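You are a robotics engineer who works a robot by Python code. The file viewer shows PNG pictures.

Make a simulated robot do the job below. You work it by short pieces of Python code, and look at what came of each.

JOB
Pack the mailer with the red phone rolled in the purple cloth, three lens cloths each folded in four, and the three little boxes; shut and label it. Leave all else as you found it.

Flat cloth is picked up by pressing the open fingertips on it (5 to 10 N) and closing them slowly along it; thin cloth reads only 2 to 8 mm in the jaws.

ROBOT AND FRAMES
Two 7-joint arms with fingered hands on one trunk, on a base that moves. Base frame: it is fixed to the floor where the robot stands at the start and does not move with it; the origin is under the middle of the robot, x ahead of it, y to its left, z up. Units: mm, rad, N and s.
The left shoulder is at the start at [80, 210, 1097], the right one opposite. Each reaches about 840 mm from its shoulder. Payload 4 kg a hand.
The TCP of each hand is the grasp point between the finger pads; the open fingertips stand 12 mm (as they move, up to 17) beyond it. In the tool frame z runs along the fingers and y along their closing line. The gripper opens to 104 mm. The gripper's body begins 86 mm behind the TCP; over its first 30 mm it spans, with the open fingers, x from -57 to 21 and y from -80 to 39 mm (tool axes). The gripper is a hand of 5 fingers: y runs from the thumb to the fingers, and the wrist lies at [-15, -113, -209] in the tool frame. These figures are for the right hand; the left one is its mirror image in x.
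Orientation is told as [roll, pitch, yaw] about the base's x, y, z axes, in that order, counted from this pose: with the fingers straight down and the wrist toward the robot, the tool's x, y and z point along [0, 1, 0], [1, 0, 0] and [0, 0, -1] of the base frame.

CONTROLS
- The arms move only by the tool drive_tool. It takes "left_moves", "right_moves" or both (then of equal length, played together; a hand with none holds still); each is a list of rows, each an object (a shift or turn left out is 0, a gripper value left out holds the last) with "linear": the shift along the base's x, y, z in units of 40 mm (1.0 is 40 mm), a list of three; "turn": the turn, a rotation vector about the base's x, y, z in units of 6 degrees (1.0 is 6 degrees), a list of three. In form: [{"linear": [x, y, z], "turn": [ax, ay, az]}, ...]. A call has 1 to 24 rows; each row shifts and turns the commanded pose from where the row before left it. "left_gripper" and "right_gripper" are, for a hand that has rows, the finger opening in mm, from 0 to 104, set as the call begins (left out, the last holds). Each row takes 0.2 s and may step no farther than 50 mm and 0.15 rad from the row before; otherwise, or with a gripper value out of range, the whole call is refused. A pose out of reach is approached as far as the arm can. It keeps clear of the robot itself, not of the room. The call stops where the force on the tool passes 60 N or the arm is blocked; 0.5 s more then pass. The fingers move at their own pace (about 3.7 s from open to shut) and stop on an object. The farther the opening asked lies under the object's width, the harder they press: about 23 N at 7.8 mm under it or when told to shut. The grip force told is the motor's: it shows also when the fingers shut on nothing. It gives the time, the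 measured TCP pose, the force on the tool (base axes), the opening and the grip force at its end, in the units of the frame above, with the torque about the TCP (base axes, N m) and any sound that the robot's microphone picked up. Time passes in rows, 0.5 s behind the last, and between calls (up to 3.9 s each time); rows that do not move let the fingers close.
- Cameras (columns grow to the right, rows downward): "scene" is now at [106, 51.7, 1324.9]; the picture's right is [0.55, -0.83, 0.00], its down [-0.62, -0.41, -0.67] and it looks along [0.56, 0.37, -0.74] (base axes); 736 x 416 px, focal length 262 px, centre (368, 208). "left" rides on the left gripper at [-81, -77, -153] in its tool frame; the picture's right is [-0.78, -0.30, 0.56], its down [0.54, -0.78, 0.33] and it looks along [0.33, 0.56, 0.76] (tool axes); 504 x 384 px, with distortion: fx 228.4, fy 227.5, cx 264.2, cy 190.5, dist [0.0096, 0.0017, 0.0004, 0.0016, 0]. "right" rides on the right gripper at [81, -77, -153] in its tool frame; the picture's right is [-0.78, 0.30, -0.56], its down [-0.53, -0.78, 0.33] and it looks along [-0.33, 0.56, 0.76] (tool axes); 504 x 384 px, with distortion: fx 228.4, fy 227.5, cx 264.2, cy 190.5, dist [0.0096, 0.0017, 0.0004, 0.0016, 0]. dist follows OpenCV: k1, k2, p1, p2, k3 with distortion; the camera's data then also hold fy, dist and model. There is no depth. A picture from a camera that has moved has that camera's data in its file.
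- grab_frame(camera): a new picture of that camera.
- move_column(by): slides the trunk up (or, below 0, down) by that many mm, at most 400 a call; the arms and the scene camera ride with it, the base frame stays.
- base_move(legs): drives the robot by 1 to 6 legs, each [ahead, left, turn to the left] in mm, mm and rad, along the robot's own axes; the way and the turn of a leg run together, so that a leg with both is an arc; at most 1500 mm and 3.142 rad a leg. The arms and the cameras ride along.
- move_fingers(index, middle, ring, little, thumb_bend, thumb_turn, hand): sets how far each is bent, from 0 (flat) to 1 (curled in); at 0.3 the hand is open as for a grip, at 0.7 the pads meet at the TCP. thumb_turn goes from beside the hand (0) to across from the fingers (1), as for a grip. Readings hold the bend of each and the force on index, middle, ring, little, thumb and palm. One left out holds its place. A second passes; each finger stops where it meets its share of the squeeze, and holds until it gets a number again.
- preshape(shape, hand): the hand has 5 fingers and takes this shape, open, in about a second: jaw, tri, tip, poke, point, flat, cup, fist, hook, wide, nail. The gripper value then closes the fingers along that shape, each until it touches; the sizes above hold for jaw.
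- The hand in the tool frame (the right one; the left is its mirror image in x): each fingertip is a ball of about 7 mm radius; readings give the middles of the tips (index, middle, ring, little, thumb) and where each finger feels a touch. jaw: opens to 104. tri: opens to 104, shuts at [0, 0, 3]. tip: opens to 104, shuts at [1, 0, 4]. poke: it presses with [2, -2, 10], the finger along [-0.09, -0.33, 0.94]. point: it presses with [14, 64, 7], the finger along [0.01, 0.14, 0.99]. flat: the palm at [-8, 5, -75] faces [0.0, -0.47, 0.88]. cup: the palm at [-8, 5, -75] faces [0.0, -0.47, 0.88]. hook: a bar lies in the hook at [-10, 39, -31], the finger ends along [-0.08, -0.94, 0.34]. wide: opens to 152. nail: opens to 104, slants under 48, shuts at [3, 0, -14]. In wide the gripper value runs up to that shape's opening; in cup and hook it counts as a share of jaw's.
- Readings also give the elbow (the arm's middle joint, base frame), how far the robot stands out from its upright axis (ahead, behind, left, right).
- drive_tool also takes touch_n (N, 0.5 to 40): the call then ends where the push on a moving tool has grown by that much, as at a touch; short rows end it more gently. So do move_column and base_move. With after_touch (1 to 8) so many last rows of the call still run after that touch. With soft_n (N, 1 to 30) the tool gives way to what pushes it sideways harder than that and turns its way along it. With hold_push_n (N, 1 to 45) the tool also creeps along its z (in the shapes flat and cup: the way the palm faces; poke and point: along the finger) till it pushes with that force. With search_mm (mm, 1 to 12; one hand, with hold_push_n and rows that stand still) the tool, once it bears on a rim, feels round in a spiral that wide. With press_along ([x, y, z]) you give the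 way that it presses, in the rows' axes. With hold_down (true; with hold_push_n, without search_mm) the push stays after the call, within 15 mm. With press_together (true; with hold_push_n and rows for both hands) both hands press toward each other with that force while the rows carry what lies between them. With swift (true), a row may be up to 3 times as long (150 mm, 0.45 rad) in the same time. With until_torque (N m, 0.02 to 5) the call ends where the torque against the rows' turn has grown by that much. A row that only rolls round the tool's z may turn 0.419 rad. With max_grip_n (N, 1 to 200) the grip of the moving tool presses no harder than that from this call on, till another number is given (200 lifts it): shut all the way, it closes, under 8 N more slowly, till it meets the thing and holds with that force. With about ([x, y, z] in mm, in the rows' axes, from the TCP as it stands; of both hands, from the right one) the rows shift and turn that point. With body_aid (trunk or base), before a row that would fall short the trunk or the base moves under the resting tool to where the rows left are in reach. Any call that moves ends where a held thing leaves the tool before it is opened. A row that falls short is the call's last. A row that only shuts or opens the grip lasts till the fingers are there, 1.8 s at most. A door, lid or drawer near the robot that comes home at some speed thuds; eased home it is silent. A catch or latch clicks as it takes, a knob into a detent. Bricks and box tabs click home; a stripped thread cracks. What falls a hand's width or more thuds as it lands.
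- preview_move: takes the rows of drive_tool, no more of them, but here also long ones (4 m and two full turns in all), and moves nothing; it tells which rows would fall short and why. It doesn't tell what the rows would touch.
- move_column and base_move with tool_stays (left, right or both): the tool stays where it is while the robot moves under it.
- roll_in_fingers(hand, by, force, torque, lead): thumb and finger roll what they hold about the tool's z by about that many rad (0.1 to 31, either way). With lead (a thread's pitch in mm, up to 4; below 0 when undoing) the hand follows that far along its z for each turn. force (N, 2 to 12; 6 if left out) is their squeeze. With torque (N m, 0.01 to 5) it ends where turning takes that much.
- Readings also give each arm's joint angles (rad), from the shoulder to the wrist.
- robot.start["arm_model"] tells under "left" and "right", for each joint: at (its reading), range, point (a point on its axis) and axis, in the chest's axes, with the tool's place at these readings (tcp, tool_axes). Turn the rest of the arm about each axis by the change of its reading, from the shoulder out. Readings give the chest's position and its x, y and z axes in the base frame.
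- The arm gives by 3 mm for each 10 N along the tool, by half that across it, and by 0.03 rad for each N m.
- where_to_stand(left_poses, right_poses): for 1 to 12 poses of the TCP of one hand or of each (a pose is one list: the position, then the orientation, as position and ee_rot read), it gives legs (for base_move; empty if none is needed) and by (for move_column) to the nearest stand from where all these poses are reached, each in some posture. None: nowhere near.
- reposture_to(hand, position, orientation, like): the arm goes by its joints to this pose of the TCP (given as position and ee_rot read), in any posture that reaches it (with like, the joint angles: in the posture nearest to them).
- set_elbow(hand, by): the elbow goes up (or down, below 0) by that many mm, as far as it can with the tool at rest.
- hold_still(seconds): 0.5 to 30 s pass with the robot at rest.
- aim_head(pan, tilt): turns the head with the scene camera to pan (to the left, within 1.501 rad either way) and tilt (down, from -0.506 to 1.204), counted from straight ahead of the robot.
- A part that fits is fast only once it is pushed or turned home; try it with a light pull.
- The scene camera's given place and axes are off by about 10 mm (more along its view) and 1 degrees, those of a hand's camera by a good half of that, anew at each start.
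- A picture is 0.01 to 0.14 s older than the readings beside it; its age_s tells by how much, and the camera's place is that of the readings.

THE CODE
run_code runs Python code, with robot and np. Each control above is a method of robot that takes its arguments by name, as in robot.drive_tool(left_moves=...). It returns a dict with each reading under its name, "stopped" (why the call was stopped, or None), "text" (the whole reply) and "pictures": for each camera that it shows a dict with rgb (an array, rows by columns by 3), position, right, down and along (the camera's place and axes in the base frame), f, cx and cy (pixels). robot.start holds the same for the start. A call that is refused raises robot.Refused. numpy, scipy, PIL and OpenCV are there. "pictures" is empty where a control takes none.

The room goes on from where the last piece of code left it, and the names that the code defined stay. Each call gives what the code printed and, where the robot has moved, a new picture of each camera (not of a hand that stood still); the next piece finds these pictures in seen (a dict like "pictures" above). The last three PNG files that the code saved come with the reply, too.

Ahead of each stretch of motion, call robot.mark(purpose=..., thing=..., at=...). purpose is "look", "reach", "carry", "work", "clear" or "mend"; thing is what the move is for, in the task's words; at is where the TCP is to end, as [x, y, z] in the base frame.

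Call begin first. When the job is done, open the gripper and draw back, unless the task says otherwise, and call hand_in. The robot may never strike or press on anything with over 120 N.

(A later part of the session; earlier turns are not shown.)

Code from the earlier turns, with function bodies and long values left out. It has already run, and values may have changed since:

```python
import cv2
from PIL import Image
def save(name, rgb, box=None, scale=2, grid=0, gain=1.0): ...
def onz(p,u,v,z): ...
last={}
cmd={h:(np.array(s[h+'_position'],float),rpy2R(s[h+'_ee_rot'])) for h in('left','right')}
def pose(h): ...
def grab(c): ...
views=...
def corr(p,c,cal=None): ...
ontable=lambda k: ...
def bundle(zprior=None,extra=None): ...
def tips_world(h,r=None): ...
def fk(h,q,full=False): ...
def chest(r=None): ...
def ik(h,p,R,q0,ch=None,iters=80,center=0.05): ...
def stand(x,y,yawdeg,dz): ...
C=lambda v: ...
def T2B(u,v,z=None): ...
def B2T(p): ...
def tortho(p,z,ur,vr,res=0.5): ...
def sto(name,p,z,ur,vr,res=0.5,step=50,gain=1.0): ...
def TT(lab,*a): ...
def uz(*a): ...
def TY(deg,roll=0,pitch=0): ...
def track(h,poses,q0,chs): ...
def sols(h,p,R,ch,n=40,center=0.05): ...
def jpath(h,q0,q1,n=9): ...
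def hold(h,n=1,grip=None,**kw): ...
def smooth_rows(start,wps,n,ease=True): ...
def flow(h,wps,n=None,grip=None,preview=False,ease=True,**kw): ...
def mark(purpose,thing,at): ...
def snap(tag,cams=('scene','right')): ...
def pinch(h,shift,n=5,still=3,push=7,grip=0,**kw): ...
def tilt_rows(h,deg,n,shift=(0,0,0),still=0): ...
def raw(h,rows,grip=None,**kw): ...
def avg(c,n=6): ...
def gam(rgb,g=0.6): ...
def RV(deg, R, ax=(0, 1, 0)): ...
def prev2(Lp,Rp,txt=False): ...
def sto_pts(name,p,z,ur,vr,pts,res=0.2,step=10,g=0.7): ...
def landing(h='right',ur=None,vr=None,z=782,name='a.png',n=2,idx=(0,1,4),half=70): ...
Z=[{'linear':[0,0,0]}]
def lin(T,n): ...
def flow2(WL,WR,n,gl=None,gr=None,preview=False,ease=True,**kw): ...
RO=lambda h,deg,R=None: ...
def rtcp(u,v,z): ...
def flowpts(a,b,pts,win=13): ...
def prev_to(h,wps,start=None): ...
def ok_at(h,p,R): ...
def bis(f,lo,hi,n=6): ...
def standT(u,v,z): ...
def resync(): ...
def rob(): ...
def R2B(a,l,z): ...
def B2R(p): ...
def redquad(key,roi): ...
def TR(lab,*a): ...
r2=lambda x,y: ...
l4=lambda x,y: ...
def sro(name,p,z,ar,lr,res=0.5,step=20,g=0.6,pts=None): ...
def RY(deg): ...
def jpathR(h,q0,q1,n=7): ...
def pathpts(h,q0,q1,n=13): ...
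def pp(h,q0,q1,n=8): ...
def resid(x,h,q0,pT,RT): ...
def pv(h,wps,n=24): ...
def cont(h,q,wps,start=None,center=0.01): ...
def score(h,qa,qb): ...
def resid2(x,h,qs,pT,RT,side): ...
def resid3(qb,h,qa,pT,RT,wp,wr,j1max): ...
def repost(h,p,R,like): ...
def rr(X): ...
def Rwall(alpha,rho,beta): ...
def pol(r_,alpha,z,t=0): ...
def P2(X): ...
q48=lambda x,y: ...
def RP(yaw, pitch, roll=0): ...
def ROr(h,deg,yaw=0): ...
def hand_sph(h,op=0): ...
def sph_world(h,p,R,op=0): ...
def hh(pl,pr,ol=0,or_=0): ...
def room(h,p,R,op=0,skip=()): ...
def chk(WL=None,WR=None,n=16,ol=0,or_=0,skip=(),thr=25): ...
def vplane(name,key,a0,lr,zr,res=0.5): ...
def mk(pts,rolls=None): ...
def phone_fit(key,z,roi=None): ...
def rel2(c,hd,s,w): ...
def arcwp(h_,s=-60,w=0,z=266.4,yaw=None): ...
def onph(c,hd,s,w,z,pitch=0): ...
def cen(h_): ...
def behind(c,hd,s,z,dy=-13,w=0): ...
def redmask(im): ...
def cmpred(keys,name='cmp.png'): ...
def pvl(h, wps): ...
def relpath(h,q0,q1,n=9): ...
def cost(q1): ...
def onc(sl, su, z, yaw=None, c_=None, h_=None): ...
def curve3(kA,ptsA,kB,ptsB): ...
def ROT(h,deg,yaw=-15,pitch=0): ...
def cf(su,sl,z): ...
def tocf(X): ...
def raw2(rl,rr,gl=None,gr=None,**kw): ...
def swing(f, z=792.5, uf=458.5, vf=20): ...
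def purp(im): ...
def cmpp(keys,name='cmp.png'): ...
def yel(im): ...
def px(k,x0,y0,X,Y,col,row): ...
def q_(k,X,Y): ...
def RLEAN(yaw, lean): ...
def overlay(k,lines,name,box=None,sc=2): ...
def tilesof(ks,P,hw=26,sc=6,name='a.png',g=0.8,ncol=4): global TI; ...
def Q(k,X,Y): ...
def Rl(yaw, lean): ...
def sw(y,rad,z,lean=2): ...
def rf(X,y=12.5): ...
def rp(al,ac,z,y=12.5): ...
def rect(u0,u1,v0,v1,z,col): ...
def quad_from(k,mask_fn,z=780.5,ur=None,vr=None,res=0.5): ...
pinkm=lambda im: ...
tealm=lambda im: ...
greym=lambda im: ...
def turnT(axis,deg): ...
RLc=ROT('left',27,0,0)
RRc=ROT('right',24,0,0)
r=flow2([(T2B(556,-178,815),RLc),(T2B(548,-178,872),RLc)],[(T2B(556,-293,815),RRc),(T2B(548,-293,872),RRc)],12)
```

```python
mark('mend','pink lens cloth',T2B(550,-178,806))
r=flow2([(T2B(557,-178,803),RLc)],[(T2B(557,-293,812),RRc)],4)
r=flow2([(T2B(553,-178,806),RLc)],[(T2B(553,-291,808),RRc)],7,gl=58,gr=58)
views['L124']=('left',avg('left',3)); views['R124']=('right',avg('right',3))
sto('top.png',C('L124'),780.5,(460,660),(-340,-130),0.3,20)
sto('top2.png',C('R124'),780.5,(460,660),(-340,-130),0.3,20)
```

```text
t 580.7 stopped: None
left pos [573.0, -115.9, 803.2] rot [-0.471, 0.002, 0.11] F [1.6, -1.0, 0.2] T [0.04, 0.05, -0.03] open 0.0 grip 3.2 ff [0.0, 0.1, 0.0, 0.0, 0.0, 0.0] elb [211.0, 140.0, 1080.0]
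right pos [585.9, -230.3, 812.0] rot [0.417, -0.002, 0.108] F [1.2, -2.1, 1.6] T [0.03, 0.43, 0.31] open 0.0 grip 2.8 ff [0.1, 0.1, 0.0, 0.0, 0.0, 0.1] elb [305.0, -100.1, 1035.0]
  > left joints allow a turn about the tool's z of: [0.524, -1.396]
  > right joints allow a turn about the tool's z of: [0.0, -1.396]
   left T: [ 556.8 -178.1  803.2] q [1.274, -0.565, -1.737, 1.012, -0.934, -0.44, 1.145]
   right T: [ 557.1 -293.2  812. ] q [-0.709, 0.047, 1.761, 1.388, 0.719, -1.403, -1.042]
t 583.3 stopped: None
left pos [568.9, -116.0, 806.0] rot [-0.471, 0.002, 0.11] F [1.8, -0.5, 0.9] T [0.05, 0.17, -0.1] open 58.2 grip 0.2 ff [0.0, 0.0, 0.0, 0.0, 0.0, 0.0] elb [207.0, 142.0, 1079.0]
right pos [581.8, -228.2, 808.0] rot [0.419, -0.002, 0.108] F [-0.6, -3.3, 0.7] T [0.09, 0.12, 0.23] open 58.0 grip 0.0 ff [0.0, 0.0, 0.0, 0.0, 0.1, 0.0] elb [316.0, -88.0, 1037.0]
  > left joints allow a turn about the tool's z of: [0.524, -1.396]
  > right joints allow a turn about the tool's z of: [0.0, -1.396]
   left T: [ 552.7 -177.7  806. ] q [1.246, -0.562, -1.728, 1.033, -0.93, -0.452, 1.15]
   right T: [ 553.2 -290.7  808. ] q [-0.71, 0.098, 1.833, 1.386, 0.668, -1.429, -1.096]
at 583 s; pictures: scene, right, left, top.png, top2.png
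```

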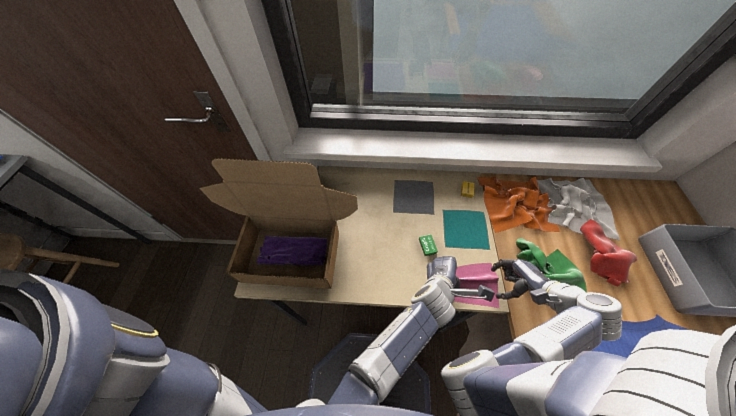

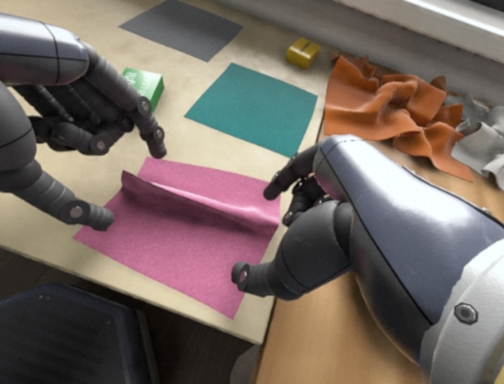

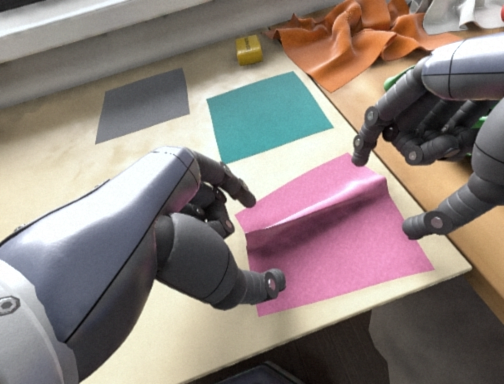

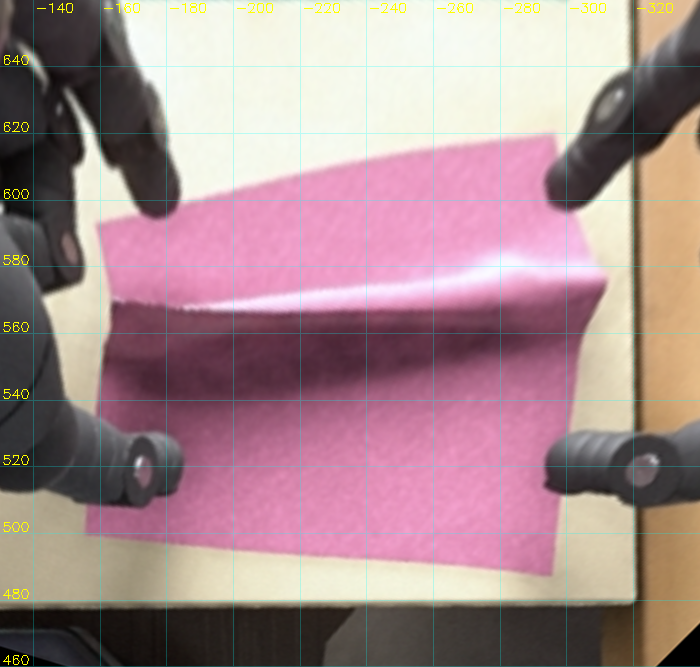

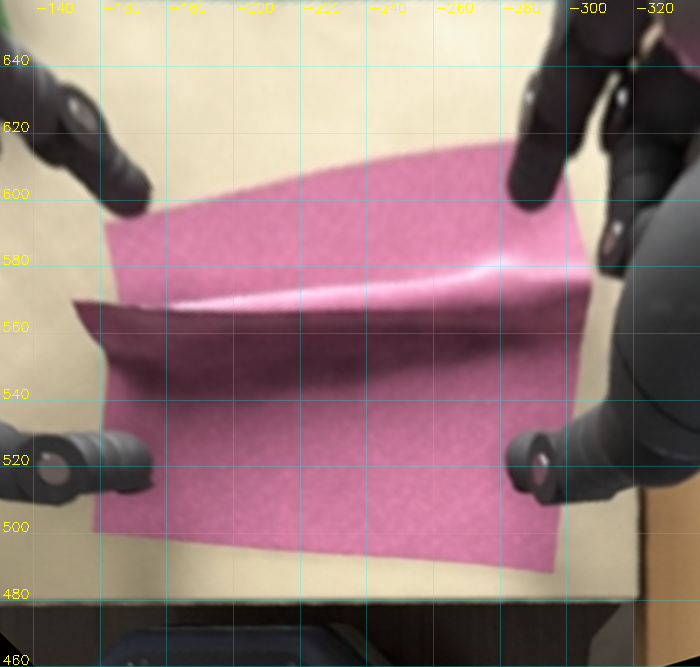

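```python
save('a.png',gam(views['L124'][1]['rgb'],1.0),(220,140,450,330),5,10)
save('b.png',gam(views['R124'][1]['rgb'],1.0),(70,140,300,330),5,10)
TT('tipL',('L124',246.5,232),('R124',122,170.5)); TT('tipR',('L124',387,178.5),('R124',277,226))
```

```text
tipL [ 558.2 -167.6  804.3] [0.8, 0.8]
tipR [ 567.6 -305.1  792. ] [0.2, 0.2]
at 583 s; pictures: a.png, b.png
```

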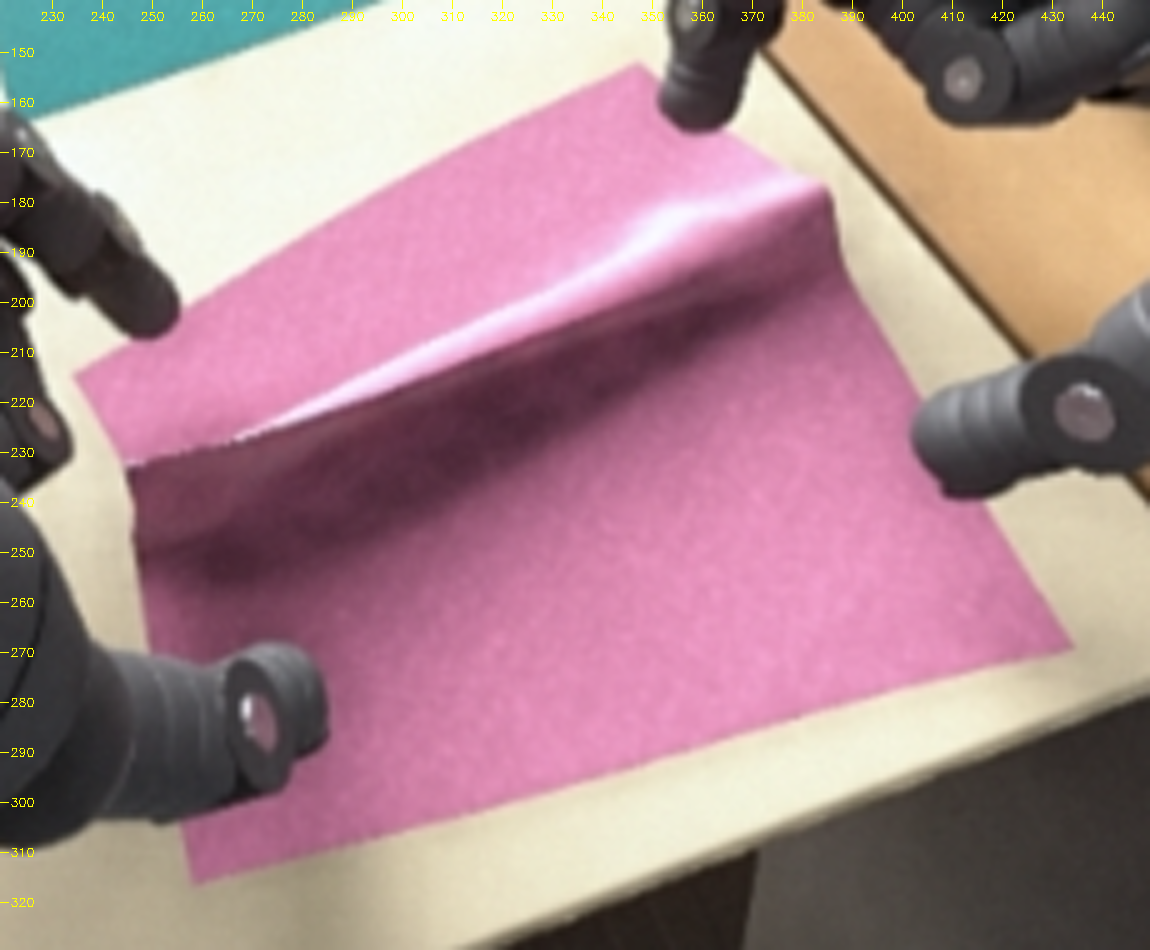

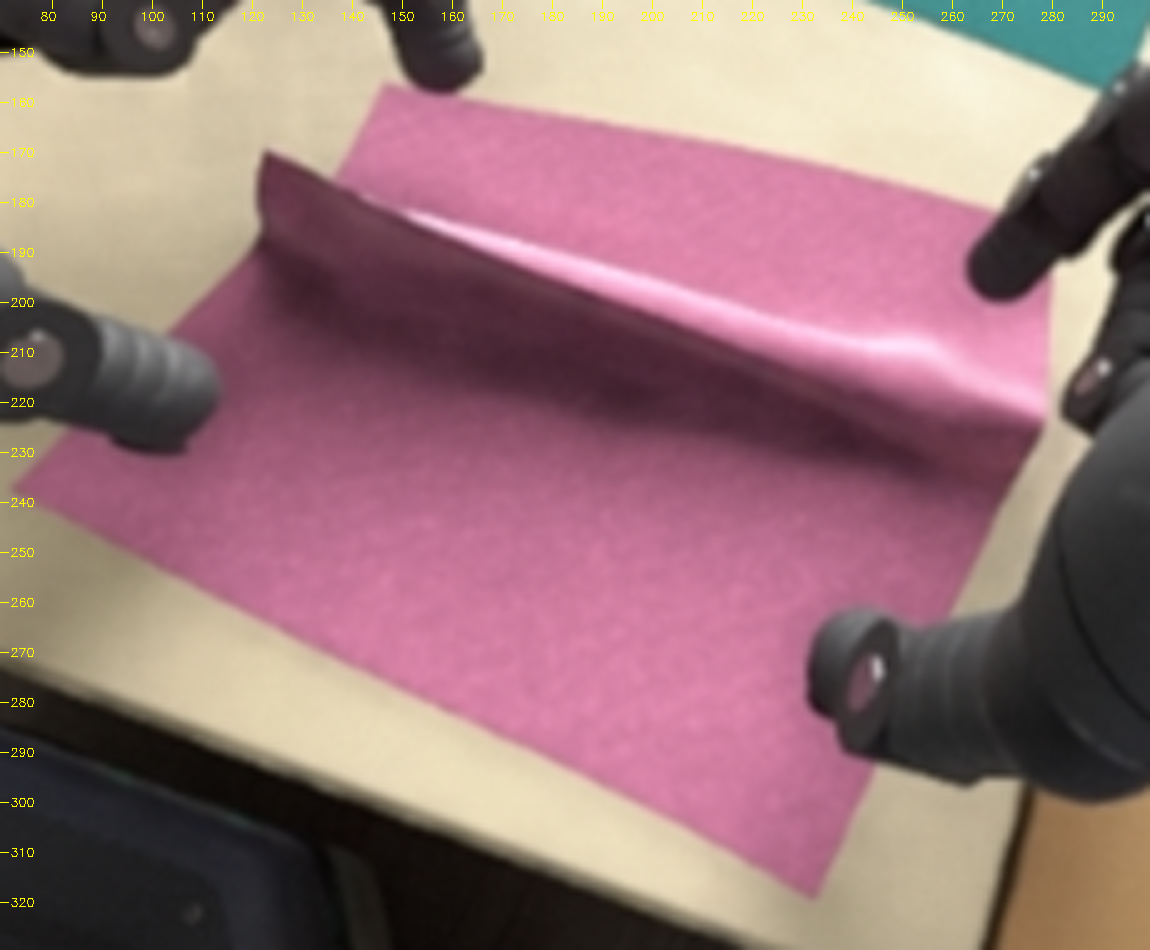

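```python
resync()
RLc=ROT('left',27,0,-0.4); RRc=ROT('right',24,0,-0.5)
mark('mend','pink lens cloth',T2B(570,-174,792))
r=flow2([(T2B(547,-174,797),RLc)],[(T2B(556,-287,797),RRc)],3)
r=raw2(lin((0,0,-4),2)+Z*2,lin((0,0,-4),2)+Z*2,hold_push_n=6,press_along=[0,0,-1])
r=raw2(lin((22,0,0),8)+Z*1,lin((5,0,0),3)+Z*6,gl=102,gr=69,hold_push_n=6,press_along=[0,0,-1])
views['L125']=('left',avg('left',3)); views['R125']=('right',avg('right',3))
sto('top.png',C('L125'),780.5,(460,660),(-340,-130),0.3,20)
sto('top2.png',C('R125'),780.5,(460,660),(-340,-130),0.3,20)
```

```text
t 584.4 stopped: None
left pos [562.7, -113.3, 796.8] rot [-0.471, 0.002, 0.108] F [1.2, 0.8, 0.7] T [0.05, 0.15, -0.08] open 58.2 grip 0.1 ff [0.0, 0.0, 0.1, 0.0, 0.0, 0.1] elb [205.0, 145.0, 1078.0]
right pos [583.7, -224.5, 796.4] rot [0.419, 0.009, 0.117] F [-0.2, -1.8, 0.7] T [0.04, 0.17, 0.2] open 58.0 grip 0.0 ff [0.1, 0.0, 0.0, 0.1, 0.0, 0.0] elb [310.0, -94.0, 1036.0]
  > left joints allow a turn about the tool's z of: [0.524, -1.571]
  > right joints allow a turn about the tool's z of: [0.0, -1.222]
   left T: [ 546.9 -174.4  796.8] q [1.227, -0.55, -1.709, 1.018, -0.962, -0.429, 1.192]
   right T: [ 555.5 -287.2  796.4] q [-0.702, 0.072, 1.773, 1.342, 0.691, -1.384, -1.087]
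t 585.4 stopped: None
left pos [563.2, -113.3, 792.2] rot [-0.475, 0.004, 0.11] F [0.7, 2.5, 7.8] T [0.14, 0.38, -0.11] open 58.3 grip 0.0 ff [0.1, 0.0, 0.0, 0.0, 6.7, 0.1] elb [207.0, 143.0, 1078.0]
right pos [583.8, -224.4, 792.1] rot [0.417, 0.009, 0.119] F [0.2, -0.7, 4.0] T [-0.22, 0.16, 0.18] open 57.9 grip 0.0 ff [0.6, 0.0, 0.1, 0.1, 3.2, 0.0] elb [304.0, -100.0, 1036.0]
  > left joints allow a turn about the tool's z of: [0.524, -1.396]
  > right joints allow a turn about the tool's z of: [0.175, -1.222]
   left T: [ 547.4 -174.4  792.2] touch [None, None, None, None, [5.2, -39.1, 11.2]]
   right T: [ 555.7 -287.1  792.1] touch [[-4.8, 38.0, 11.0], None, None, None, [-5.6, -40.2, 11.0]]
t 587.7 stopped: None
left pos [584.3, -112.1, 788.5] rot [-0.475, 0.0, 0.108] F [-2.4, -1.4, 4.8] T [0.08, -0.37, 0.08] open 95.8 grip 0.0 ff [0.1, 0.0, 0.0, 0.0, 0.5, 0.0] elb [224.0, 134.0, 1081.0]
right pos [589.1, -223.7, 792.4] rot [0.421, 0.002, 0.119] F [-1.6, -1.1, 6.8] T [-0.08, -0.04, 0.14] open 61.8 grip 0.2 ff [3.2, 0.0, 0.0, 0.0, 1.4, 0.1] elb [288.0, -118.0, 1035.0]
  > left joints allow a turn about the tool's z of: [0.524, -1.222]
  > right joints allow a turn about the tool's z of: [0.0, 0.0]
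   left T: [ 568.5 -175.5  788.5] touch [None, None, None, None, [2.4, -58.3, 7.5]]
   right T: [ 561.  -287.   792.4] touch [[-5.7, 41.4, 10.9], None, None, None, [-5.1, -38.8, 11.0]]
at 588 s; pictures: scene, right, left, top.png, top2.png
```

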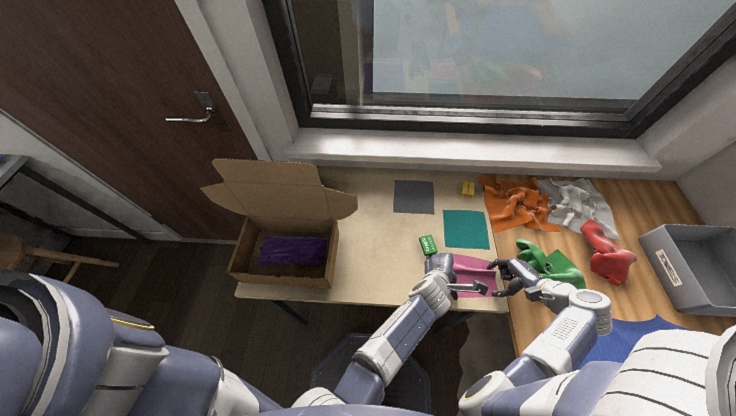

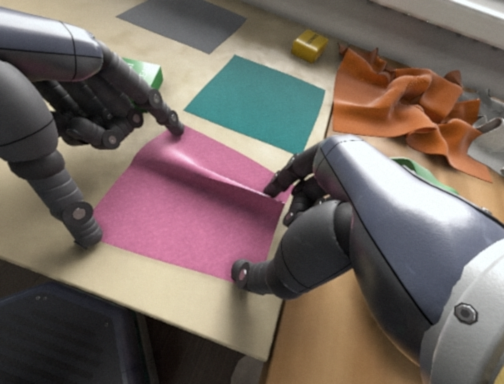

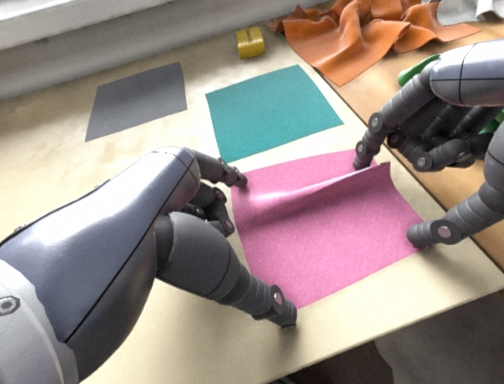

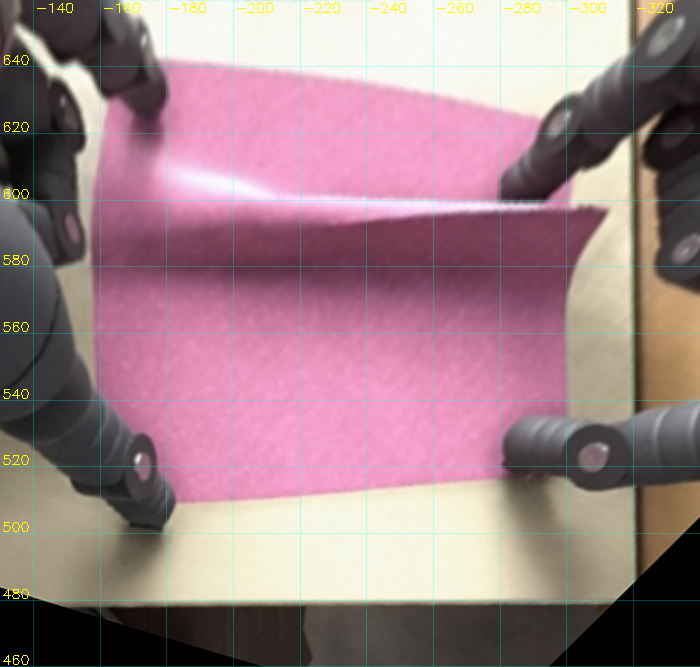

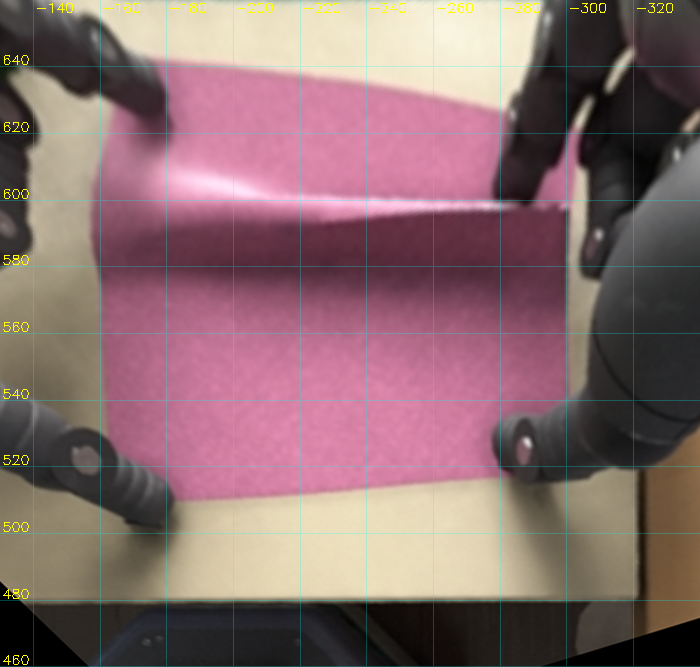

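```python
resync()
RLc=ROT('left',27,0,-0.3); RRc=ROT('right',24,0,-0.2)
pl=B2T(last['left_position']); pr=B2T(last['right_position'])
r=flow2([(T2B(pl[0],pl[1],799),RLc),(T2B(586,-176,800),RLc)],[(T2B(pr[0],pr[1],799),RRc),(T2B(573,-286,800),RRc)],7,gl=60,gr=60)
r=raw2(lin((0,0,-7),2)+Z*3,lin((0,0,-7),2)+Z*3,hold_push_n=9,press_along=[0,0,-1])
r=raw2(lin((5,0,0),3)+Z*4,lin((16,0,0),6)+Z*1,gl=76,gr=98,hold_push_n=9,press_along=[0,0,-1])
views['L126']=('left',avg('left',3)); views['R126']=('right',avg('right',3))
sto('top.png',C('L126'),780.5,(470,670),(-340,-130),0.3,20)
```

```text
t 590.1 stopped: stopped in row 3 (right hand): the held thing left the tool; the commanded pose is now the measured one
left pos [584.3, -110.7, 796.2] rot [-0.473, 0.011, 0.108] F [-0.8, -0.4, 1.1] T [0.06, -0.17, -0.03] open 59.7 grip 0.0 ff [0.0, 0.0, 0.0, 0.0, 0.0, 0.0] elb [221.0, 136.0, 1081.0]
right pos [589.6, -224.0, 796.8] rot [0.419, 0.016, 0.108] F [0.0, -1.2, 1.9] T [-0.21, 0.22, 0.06] open 61.9 grip 0.0 ff [0.1, 0.0, 0.0, 0.0, 0.0, 0.0] elb [302.0, -103.0, 1036.0]
  > left joints allow a turn about the tool's z of: [0.524, -1.222]
  > right joints allow a turn about the tool's z of: [0.0, 0.0]
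  > stopped in row 3 (right hand): the held thing left the tool; the commanded pose is now the measured one
   left T: [ 568.6 -174.1  796.2] q [1.339, -0.569, -1.747, 0.976, -0.894, -0.414, 1.082]
   right T: [ 561.5 -287.3  796.8] q [-0.651, 0.035, 1.658, 1.337, 0.726, -1.346, -1.031]
t 591.6 stopped: None
left pos [584.6, -111.2, 792.3] rot [-0.478, 0.005, 0.108] F [-0.3, 1.0, 9.5] T [0.07, 0.0, -0.19] open 59.8 grip 0.0 ff [4.4, 0.1, 0.1, 0.0, 2.7, 0.1] elb [223.0, 134.0, 1081.0]
right pos [589.3, -224.0, 791.8] rot [0.421, 0.01, 0.11] F [-0.1, -0.6, 8.7] T [-0.25, 0.3, 0.16] open 59.8 grip 0.0 ff [3.2, 0.0, 0.0, 0.0, 4.5, 0.0] elb [281.0, -125.0, 1036.0]
  > left joints allow a turn about the tool's z of: [0.524, -1.222]
  > right joints allow a turn about the tool's z of: [0.175, -1.222]
   left T: [ 568.9 -174.7  792.3] touch [[4.9, 39.3, 11.4], None, None, None, [4.5, -41.0, 11.5]]
   right T: [ 561.2 -287.3  791.8] touch [[-4.7, 39.6, 9.6], None, None, None, [-5.3, -41.8, 11.6]]
t 593.5 stopped: None
left pos [590.6, -110.8, 791.8] rot [-0.48, 0.005, 0.108] F [-0.4, 1.6, 10.5] T [-0.03, -0.05, -0.21] open 68.2 grip 0.5 ff [4.4, 0.0, 0.1, 0.1, 4.3, 0.0] elb [228.0, 131.0, 1082.0]
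right pos [607.7, -223.2, 790.4] rot [0.421, -0.009, 0.103] F [1.7, -1.4, 11.2] T [-0.09, -0.47, 0.06] open 93.0 grip 0.0 ff [0.7, 0.0, 0.0, 0.0, 0.4, 0.0] elb [268.0, -157.0, 1039.0]
  > left joints allow a turn about the tool's z of: [0.524, -1.222]
  > right joints allow a turn about the tool's z of: [0.349, -1.047]
   left T: [ 574.9 -174.9  791.8] touch [[4.1, 43.5, 10.8], None, None, None, [4.0, -43.9, 10.8]]
   right T: [ 579.5 -288.5  790.4] touch [[-3.5, 52.6, 9.8], None, None, None, [-3.1, -56.5, 9.8]]
at 594 s; pictures: scene, right, left, top.png
```

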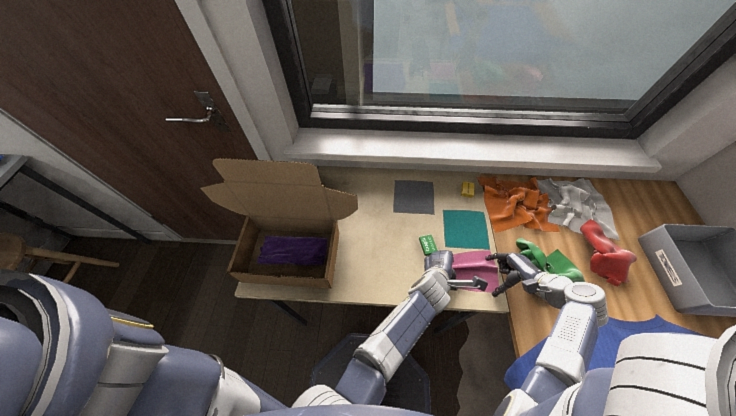

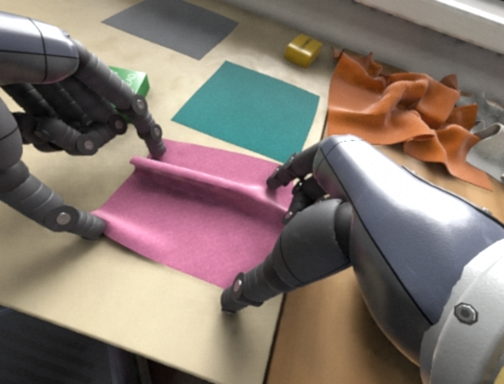

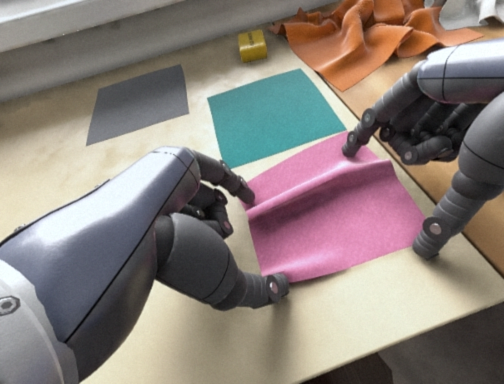

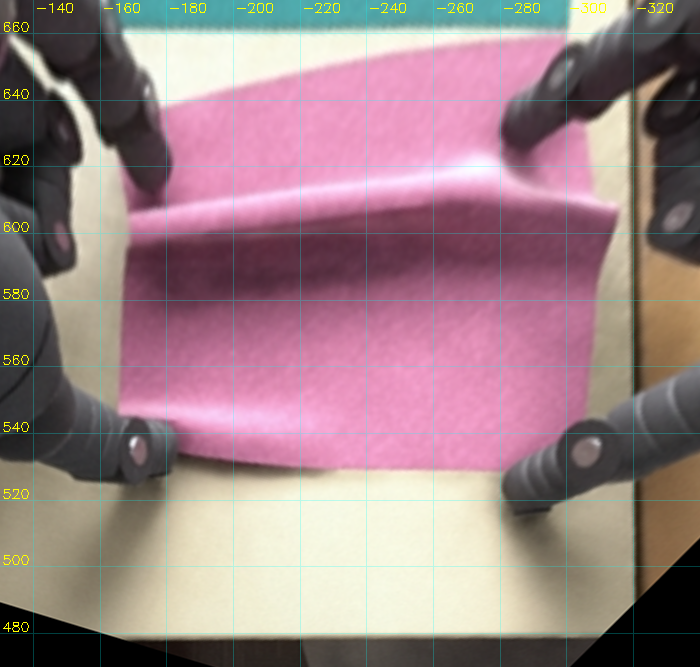

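```python
class Stop(Exception): pass
def ok(r):
    if r['stopped'] and 'held thing left' not in r['stopped']: raise Stop(r['stopped'])
    return r
def go2(WL,WR,n,gl=None,gr=None):
    r=ok(flow2(WL,WR,n,gl=gl,gr=gr))
    if r['stopped']:
        far=lambda h,W:[w for w in W[:-1] if w[0][2]>last[h+'_position'][2]+3]+[W[-1]]
        r=ok(flow2(far('left',WL),far('right',WR),max(3,n-2)))
        if r['stopped']: raise Stop(r['stopped'])
    return r
resync()
pl=B2T(last['left_position']); pr=B2T(last['right_position'])
mark('mend','pink lens cloth',T2B(550,-186,792))
r=ok(flow2([(T2B(pl[0],pl[1],809),RLc)],[(T2B(pr[0],pr[1],809),RRc)],4,gl=76,gr=96))
RLd=ROT('left',29,0,-3); RRd=ROT('right',28,0,-3)
WL=[(T2B(552,-182,812),RLd),(T2B(546,-184,800),RLd)]; WR=[(T2B(552,-288,812),RRd),(T2B(546,-286,800),RRd)]
chk(WL,WR,12,20,20,skip=('table','wood'))
r=go2(WL,WR,13,gl=20,gr=20)
views['L127']=('left',avg('left',3))
sto('top.png',C('L127'),780.5,(470,670),(-340,-130),0.3,20)
print([B2T(x) for x in tips_world('left')[[0,4]]],[B2T(x) for x in tips_world('right')[[0,4]]])
```

```text
t 595.2 stopped: None
left pos [589.7, -110.1, 804.8] rot [-0.464, 0.01, 0.108] F [-0.1, 0.6, 1.7] T [0.07, -0.06, -0.06] open 78.5 grip 0.0 ff [0.1, 0.0, 0.0, 0.0, 0.0, 0.1] elb [222.0, 132.0, 1083.0]
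right pos [605.4, -221.8, 804.2] rot [0.421, 0.026, 0.113] F [-1.2, -0.3, -0.9] T [-0.11, -0.05, -0.09] open 95.5 grip 0.1 ff [0.1, 0.1, 0.1, 0.1, 0.1, 0.1] elb [267.0, -157.0, 1039.0]
  > left joints allow a turn about the tool's z of: [0.524, -1.222]
  > right joints allow a turn about the tool's z of: [0.175, -1.222]
   left T: [ 574.1 -174.1  804.8] q [1.346, -0.581, -1.749, 1.0, -0.864, -0.442, 1.03]
   right T: [ 577.4 -286.9  804.2] q [-0.955, -0.159, 1.67, 1.333, 0.913, -1.204, -0.834]
hand-hand min (42, 25, 25) row 0 | tcp dist [114, 112, 110, 107, 105, 103, 102]
   left {}
   right {}
t 598.2 stopped: None
left pos [561.8, -122.4, 795.3] rot [-0.494, 0.054, 0.091] F [-0.9, 1.7, 1.1] T [-0.13, -0.16, -0.17] open 18.1 grip 0.1 ff [0.0, 0.0, 0.1, 0.1, 0.1, 0.1] elb [211.0, 137.0, 1082.0]
right pos [572.1, -223.3, 794.3] rot [0.49, 0.073, 0.14] F [0.6, -0.8, 0.4] T [-0.21, 0.2, 0.17] open 19.2 grip 0.1 ff [0.0, 0.0, 0.0, 0.0, 0.0, 0.0] elb [262.0, -156.0, 1039.0]
  > left joints allow a turn about the tool's z of: [0.524, -1.396]
  > right joints allow a turn about the tool's z of: [0.0, -1.222]
   left T: [ 545.  -183.3  795.3] q [1.278, -0.572, -1.712, 0.995, -0.822, -0.429, 1.044]
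   right T: [ 544.1 -284.7  794.3] q [-0.857, -0.169, 1.639, 1.293, 0.93, -1.299, -0.881]
[array([ 561.7, -185.7,  790.8]), array([ 526.7, -184.3,  793.5])] [array([ 560.5, -282.7,  790. ]), array([ 525.9, -283.8,  792.4])]
at 598 s; pictures: scene, right, left, top.png
```

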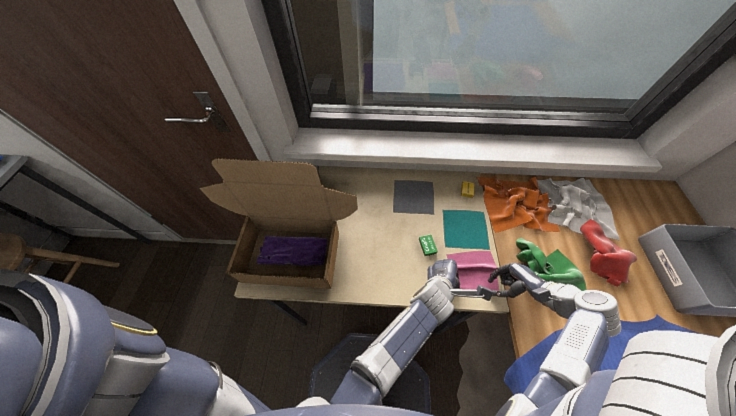

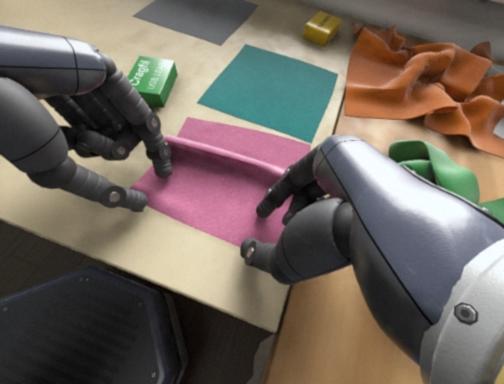

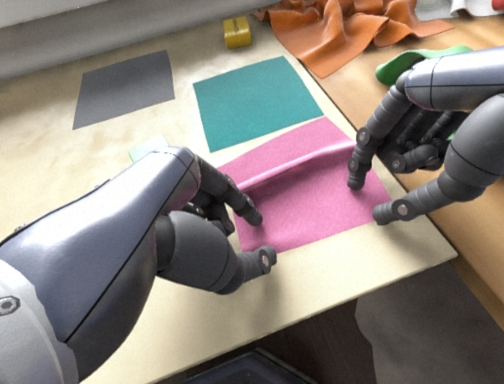

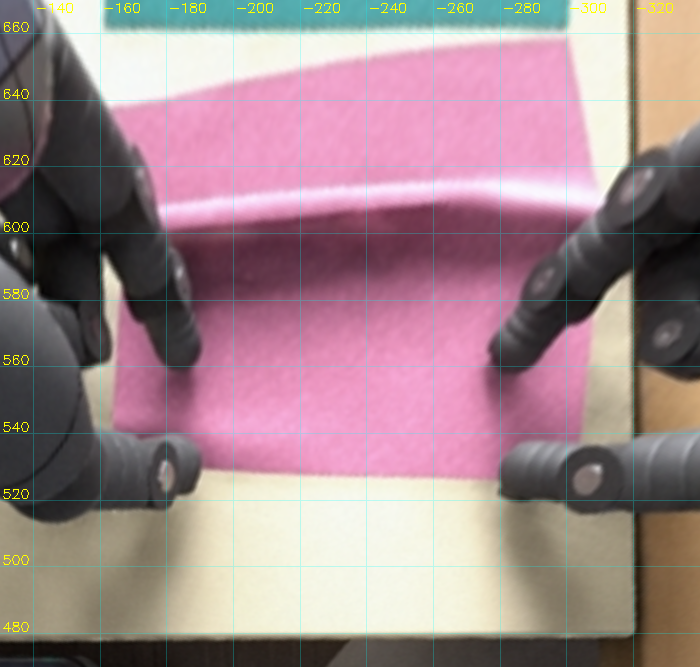

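```python
import inspect
resync()
print(cmd)
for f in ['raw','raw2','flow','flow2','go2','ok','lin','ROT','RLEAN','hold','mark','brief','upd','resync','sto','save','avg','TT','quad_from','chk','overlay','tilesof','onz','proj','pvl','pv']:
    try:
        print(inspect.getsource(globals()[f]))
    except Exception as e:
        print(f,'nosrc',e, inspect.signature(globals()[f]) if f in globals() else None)
```

```text
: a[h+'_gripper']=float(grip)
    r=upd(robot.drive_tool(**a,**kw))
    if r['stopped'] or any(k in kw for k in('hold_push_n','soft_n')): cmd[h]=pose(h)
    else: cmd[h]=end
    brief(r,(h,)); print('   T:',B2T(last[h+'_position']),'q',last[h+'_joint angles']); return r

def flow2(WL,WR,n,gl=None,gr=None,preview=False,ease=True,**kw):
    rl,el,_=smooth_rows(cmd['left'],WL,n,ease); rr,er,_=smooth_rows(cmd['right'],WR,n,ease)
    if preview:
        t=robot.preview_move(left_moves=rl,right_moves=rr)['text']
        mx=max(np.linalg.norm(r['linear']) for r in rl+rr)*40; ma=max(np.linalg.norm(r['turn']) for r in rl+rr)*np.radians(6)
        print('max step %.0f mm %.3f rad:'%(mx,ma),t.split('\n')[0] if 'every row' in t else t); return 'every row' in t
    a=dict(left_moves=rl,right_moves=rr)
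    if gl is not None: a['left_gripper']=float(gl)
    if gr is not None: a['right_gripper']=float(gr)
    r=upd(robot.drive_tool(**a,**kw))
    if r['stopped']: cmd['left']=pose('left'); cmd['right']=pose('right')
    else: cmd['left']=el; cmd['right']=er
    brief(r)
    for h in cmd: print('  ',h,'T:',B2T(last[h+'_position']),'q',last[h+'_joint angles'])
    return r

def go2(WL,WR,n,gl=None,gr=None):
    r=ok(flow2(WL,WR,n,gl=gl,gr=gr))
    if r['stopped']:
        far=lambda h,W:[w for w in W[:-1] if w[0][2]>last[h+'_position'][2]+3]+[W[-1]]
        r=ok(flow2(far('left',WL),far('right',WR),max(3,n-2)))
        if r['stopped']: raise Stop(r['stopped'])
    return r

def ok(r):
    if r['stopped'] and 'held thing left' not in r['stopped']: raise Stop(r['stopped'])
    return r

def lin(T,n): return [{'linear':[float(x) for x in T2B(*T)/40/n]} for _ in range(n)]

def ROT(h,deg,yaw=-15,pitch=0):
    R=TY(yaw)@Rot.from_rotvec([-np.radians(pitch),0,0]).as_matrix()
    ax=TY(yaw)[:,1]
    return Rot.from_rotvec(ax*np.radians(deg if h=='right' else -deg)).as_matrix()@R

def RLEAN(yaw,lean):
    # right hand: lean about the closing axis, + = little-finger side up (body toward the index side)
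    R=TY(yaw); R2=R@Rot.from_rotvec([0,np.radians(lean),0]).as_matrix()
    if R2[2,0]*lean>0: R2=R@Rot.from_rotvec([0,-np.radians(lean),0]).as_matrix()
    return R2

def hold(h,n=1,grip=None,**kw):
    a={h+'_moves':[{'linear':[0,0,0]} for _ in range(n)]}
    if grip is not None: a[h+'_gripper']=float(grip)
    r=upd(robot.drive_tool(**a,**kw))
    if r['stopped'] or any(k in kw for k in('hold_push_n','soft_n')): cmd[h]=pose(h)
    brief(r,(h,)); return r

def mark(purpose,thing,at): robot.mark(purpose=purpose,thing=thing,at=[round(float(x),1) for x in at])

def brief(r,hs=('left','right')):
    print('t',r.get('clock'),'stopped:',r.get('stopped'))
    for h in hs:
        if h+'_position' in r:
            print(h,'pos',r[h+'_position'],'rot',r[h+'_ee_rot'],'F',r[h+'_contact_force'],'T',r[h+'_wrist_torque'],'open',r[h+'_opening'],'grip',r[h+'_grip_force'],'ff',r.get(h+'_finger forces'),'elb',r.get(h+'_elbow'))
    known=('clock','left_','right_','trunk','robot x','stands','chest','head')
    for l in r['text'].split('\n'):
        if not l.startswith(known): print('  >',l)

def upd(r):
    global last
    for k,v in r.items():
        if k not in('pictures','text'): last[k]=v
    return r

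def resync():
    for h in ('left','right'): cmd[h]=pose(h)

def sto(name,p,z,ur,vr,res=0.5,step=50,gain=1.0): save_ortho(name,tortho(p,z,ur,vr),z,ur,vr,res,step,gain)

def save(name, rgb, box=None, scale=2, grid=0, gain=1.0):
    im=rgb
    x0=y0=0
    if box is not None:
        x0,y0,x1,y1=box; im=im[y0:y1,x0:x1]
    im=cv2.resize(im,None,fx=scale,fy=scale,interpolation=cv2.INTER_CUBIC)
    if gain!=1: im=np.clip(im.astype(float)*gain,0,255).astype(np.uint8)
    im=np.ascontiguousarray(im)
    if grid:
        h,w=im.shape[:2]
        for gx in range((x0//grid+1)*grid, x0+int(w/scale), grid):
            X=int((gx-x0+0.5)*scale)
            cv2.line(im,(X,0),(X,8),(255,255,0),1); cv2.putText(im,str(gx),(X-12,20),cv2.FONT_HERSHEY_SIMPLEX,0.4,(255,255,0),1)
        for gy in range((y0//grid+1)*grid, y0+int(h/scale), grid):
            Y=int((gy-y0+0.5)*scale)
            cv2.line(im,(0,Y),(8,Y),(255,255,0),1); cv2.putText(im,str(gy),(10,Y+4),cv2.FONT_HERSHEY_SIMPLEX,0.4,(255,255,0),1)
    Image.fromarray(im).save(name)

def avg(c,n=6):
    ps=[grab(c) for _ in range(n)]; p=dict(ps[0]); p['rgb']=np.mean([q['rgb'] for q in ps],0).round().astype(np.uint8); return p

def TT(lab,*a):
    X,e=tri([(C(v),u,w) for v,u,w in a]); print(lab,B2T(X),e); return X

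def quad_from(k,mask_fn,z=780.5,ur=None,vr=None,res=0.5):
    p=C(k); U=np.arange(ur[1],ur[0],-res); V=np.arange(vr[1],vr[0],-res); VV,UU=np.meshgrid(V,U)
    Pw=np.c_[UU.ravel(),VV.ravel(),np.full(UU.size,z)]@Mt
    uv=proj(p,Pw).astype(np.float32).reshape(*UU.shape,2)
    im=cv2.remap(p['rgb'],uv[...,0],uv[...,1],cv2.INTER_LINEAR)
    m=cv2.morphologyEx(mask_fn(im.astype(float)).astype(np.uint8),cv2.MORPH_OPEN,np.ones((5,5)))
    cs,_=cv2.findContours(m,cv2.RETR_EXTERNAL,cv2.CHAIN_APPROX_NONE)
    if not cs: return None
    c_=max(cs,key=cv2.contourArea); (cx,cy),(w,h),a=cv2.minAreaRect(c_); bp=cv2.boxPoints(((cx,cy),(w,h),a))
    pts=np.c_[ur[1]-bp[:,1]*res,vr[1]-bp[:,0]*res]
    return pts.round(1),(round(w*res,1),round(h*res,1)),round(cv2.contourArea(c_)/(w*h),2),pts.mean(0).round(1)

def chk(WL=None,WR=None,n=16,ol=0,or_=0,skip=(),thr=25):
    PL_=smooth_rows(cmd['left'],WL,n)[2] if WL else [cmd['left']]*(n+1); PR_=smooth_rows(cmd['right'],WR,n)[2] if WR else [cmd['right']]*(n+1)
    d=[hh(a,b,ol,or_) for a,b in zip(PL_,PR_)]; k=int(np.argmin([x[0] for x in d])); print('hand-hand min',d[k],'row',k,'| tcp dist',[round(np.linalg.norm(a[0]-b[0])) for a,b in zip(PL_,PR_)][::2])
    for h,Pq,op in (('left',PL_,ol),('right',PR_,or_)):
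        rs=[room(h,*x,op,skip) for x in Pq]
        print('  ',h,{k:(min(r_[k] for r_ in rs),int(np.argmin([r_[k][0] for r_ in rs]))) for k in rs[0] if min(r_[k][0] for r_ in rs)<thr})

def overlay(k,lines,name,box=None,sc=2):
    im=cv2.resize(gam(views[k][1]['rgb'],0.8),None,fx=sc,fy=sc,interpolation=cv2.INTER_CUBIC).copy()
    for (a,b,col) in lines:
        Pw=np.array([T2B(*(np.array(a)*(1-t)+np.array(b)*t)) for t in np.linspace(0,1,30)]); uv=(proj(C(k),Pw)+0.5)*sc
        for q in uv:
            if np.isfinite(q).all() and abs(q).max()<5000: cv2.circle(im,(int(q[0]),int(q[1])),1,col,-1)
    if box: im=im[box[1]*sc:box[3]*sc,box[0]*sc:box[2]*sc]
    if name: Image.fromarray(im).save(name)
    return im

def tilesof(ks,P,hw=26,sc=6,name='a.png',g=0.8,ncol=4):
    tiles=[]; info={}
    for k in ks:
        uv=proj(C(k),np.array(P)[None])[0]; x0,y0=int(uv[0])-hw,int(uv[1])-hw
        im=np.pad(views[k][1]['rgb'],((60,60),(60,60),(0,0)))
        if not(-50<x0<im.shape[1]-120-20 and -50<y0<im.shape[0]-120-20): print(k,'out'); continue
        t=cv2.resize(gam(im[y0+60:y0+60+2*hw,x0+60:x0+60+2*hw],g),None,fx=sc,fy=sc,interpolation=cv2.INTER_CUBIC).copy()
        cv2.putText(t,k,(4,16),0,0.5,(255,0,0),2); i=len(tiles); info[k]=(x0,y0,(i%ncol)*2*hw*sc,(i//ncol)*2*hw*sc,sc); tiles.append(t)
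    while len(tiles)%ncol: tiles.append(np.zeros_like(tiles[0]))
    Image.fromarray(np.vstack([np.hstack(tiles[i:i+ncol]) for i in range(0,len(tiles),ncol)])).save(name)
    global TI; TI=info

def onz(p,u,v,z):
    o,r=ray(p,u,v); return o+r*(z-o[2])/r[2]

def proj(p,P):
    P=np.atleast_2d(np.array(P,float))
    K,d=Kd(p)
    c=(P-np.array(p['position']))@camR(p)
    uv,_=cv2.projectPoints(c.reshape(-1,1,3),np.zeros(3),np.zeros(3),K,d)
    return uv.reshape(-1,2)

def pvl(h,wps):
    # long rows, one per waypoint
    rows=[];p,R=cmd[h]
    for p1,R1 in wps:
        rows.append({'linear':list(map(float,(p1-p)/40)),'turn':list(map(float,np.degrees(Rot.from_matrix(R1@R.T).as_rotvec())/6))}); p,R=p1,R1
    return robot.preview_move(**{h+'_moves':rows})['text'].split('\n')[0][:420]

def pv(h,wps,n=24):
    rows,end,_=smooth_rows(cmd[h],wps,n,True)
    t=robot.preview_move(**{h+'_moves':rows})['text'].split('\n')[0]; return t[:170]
at 598 s; pictures: none, as the robot has not moved
```

```python
for c,k in (('scene','S128'),('left','L128'),('right','R128')):
    views[k]=(c,avg(c,4))
save('a.png',gam(views['S128'][1]['rgb'],0.8),scale=2)
Image.fromarray(np.hstack([cv2.resize(gam(views[k][1]['rgb'],0.8),None,fx=2,fy=2,interpolation=cv2.INTER_CUBIC) for k in('L128','R128')])).save('b.png')
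print({h:(B2T(cmd[h][0])) for h in cmd})
print([k for k in last])
```

```text
{'left': array([ 545. , -183.3,  795.3]), 'right': array([ 544.1, -284.7,  794.3])}
['stopped', 'clock', 'left_position', 'left_ee_rot', 'left_contact_force', 'left_wrist_torque', 'left_opening', 'left_grip_force', 'left_shape', 'left_bend', 'left_finger forces', 'left_fingertips', 'left_joint angles', 'left_elbow', 'right_position', 'right_ee_rot', 'right_contact_force', 'right_wrist_torque', 'right_opening', 'right_grip_force', 'right_shape', 'right_bend', 'right_finger forces', 'right_fingertips', 'right_joint angles', 'right_elbow', 'trunk travel left (down, up)', 'robot x, y, heading', 'stands out', 'chest position', 'chest axes', 'head pan, tilt', 'arm_model', "right joints allow a turn about the tool's z of", 'right_touch', 'stopped in row 9 (right hand)', 'left_mean force', 'right_mean force', 'stopped in row 20 (right hand)', 'stopped in row 3 (right hand)', "left joints allow a turn about the tool's z of", 'left_touch', 'heard', 'stopped in row 3 (left hand)', 'right hand out of reach, approached as far as the arm can', 'left hand out of reach, approached as far as the arm can', 'stopped in row 5 (right hand)']
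at 598 s; pictures: a.png
```

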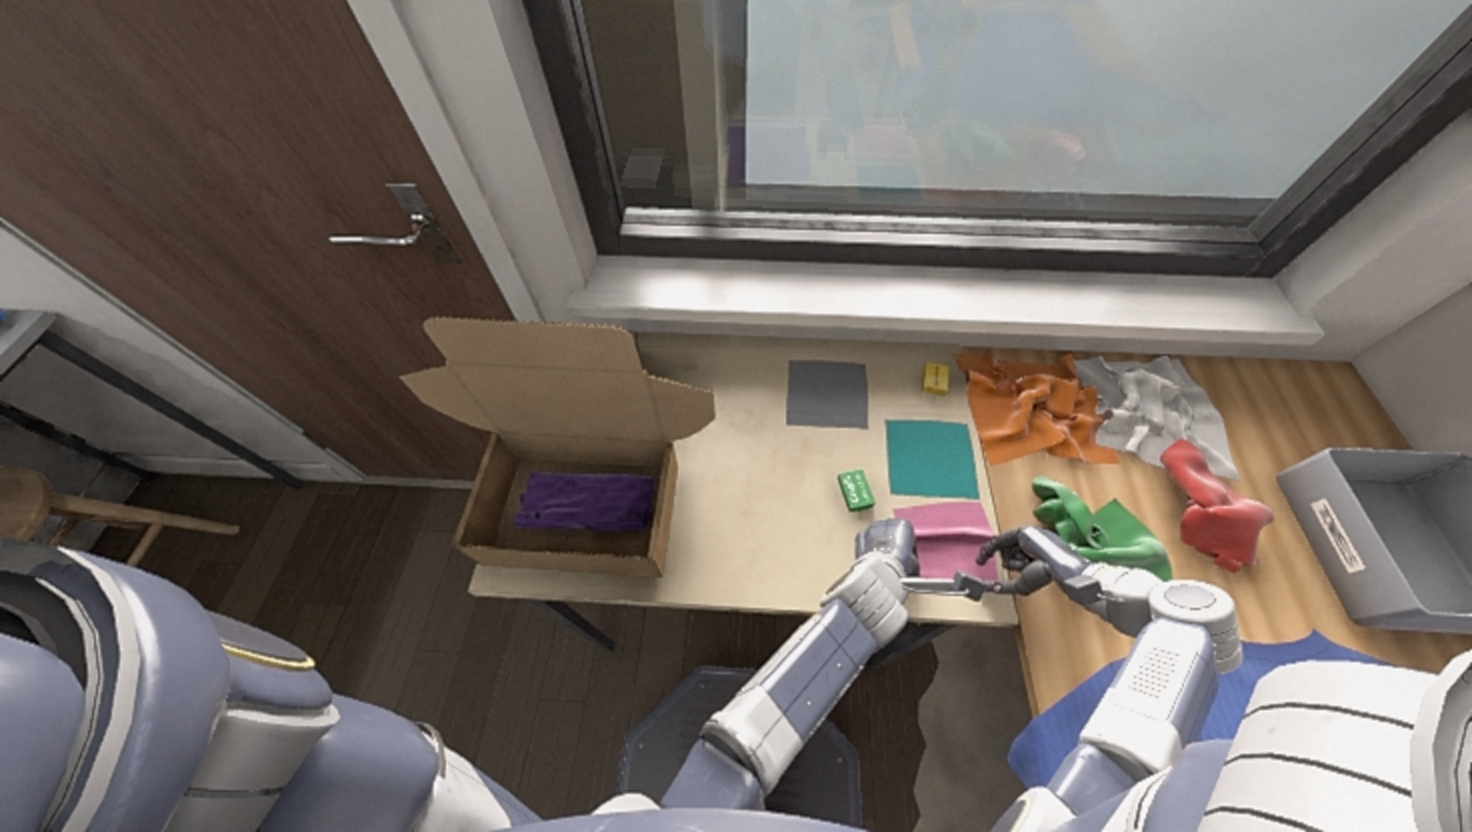

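View b.png

```text
The path b.png is not an absolute path, it should start with `/`. Maybe you meant /b.png?
```

```python
import os; print(os.getcwd())
Image.fromarray(np.hstack([cv2.resize(gam(views[k][1]['rgb'],0.8),None,fx=1.8,fy=1.8,interpolation=cv2.INTER_CUBIC) for k in('L128','R128')])).save('c.png')
```

```text
/workdir/runs/start0
at 598 s; pictures: c.png
```

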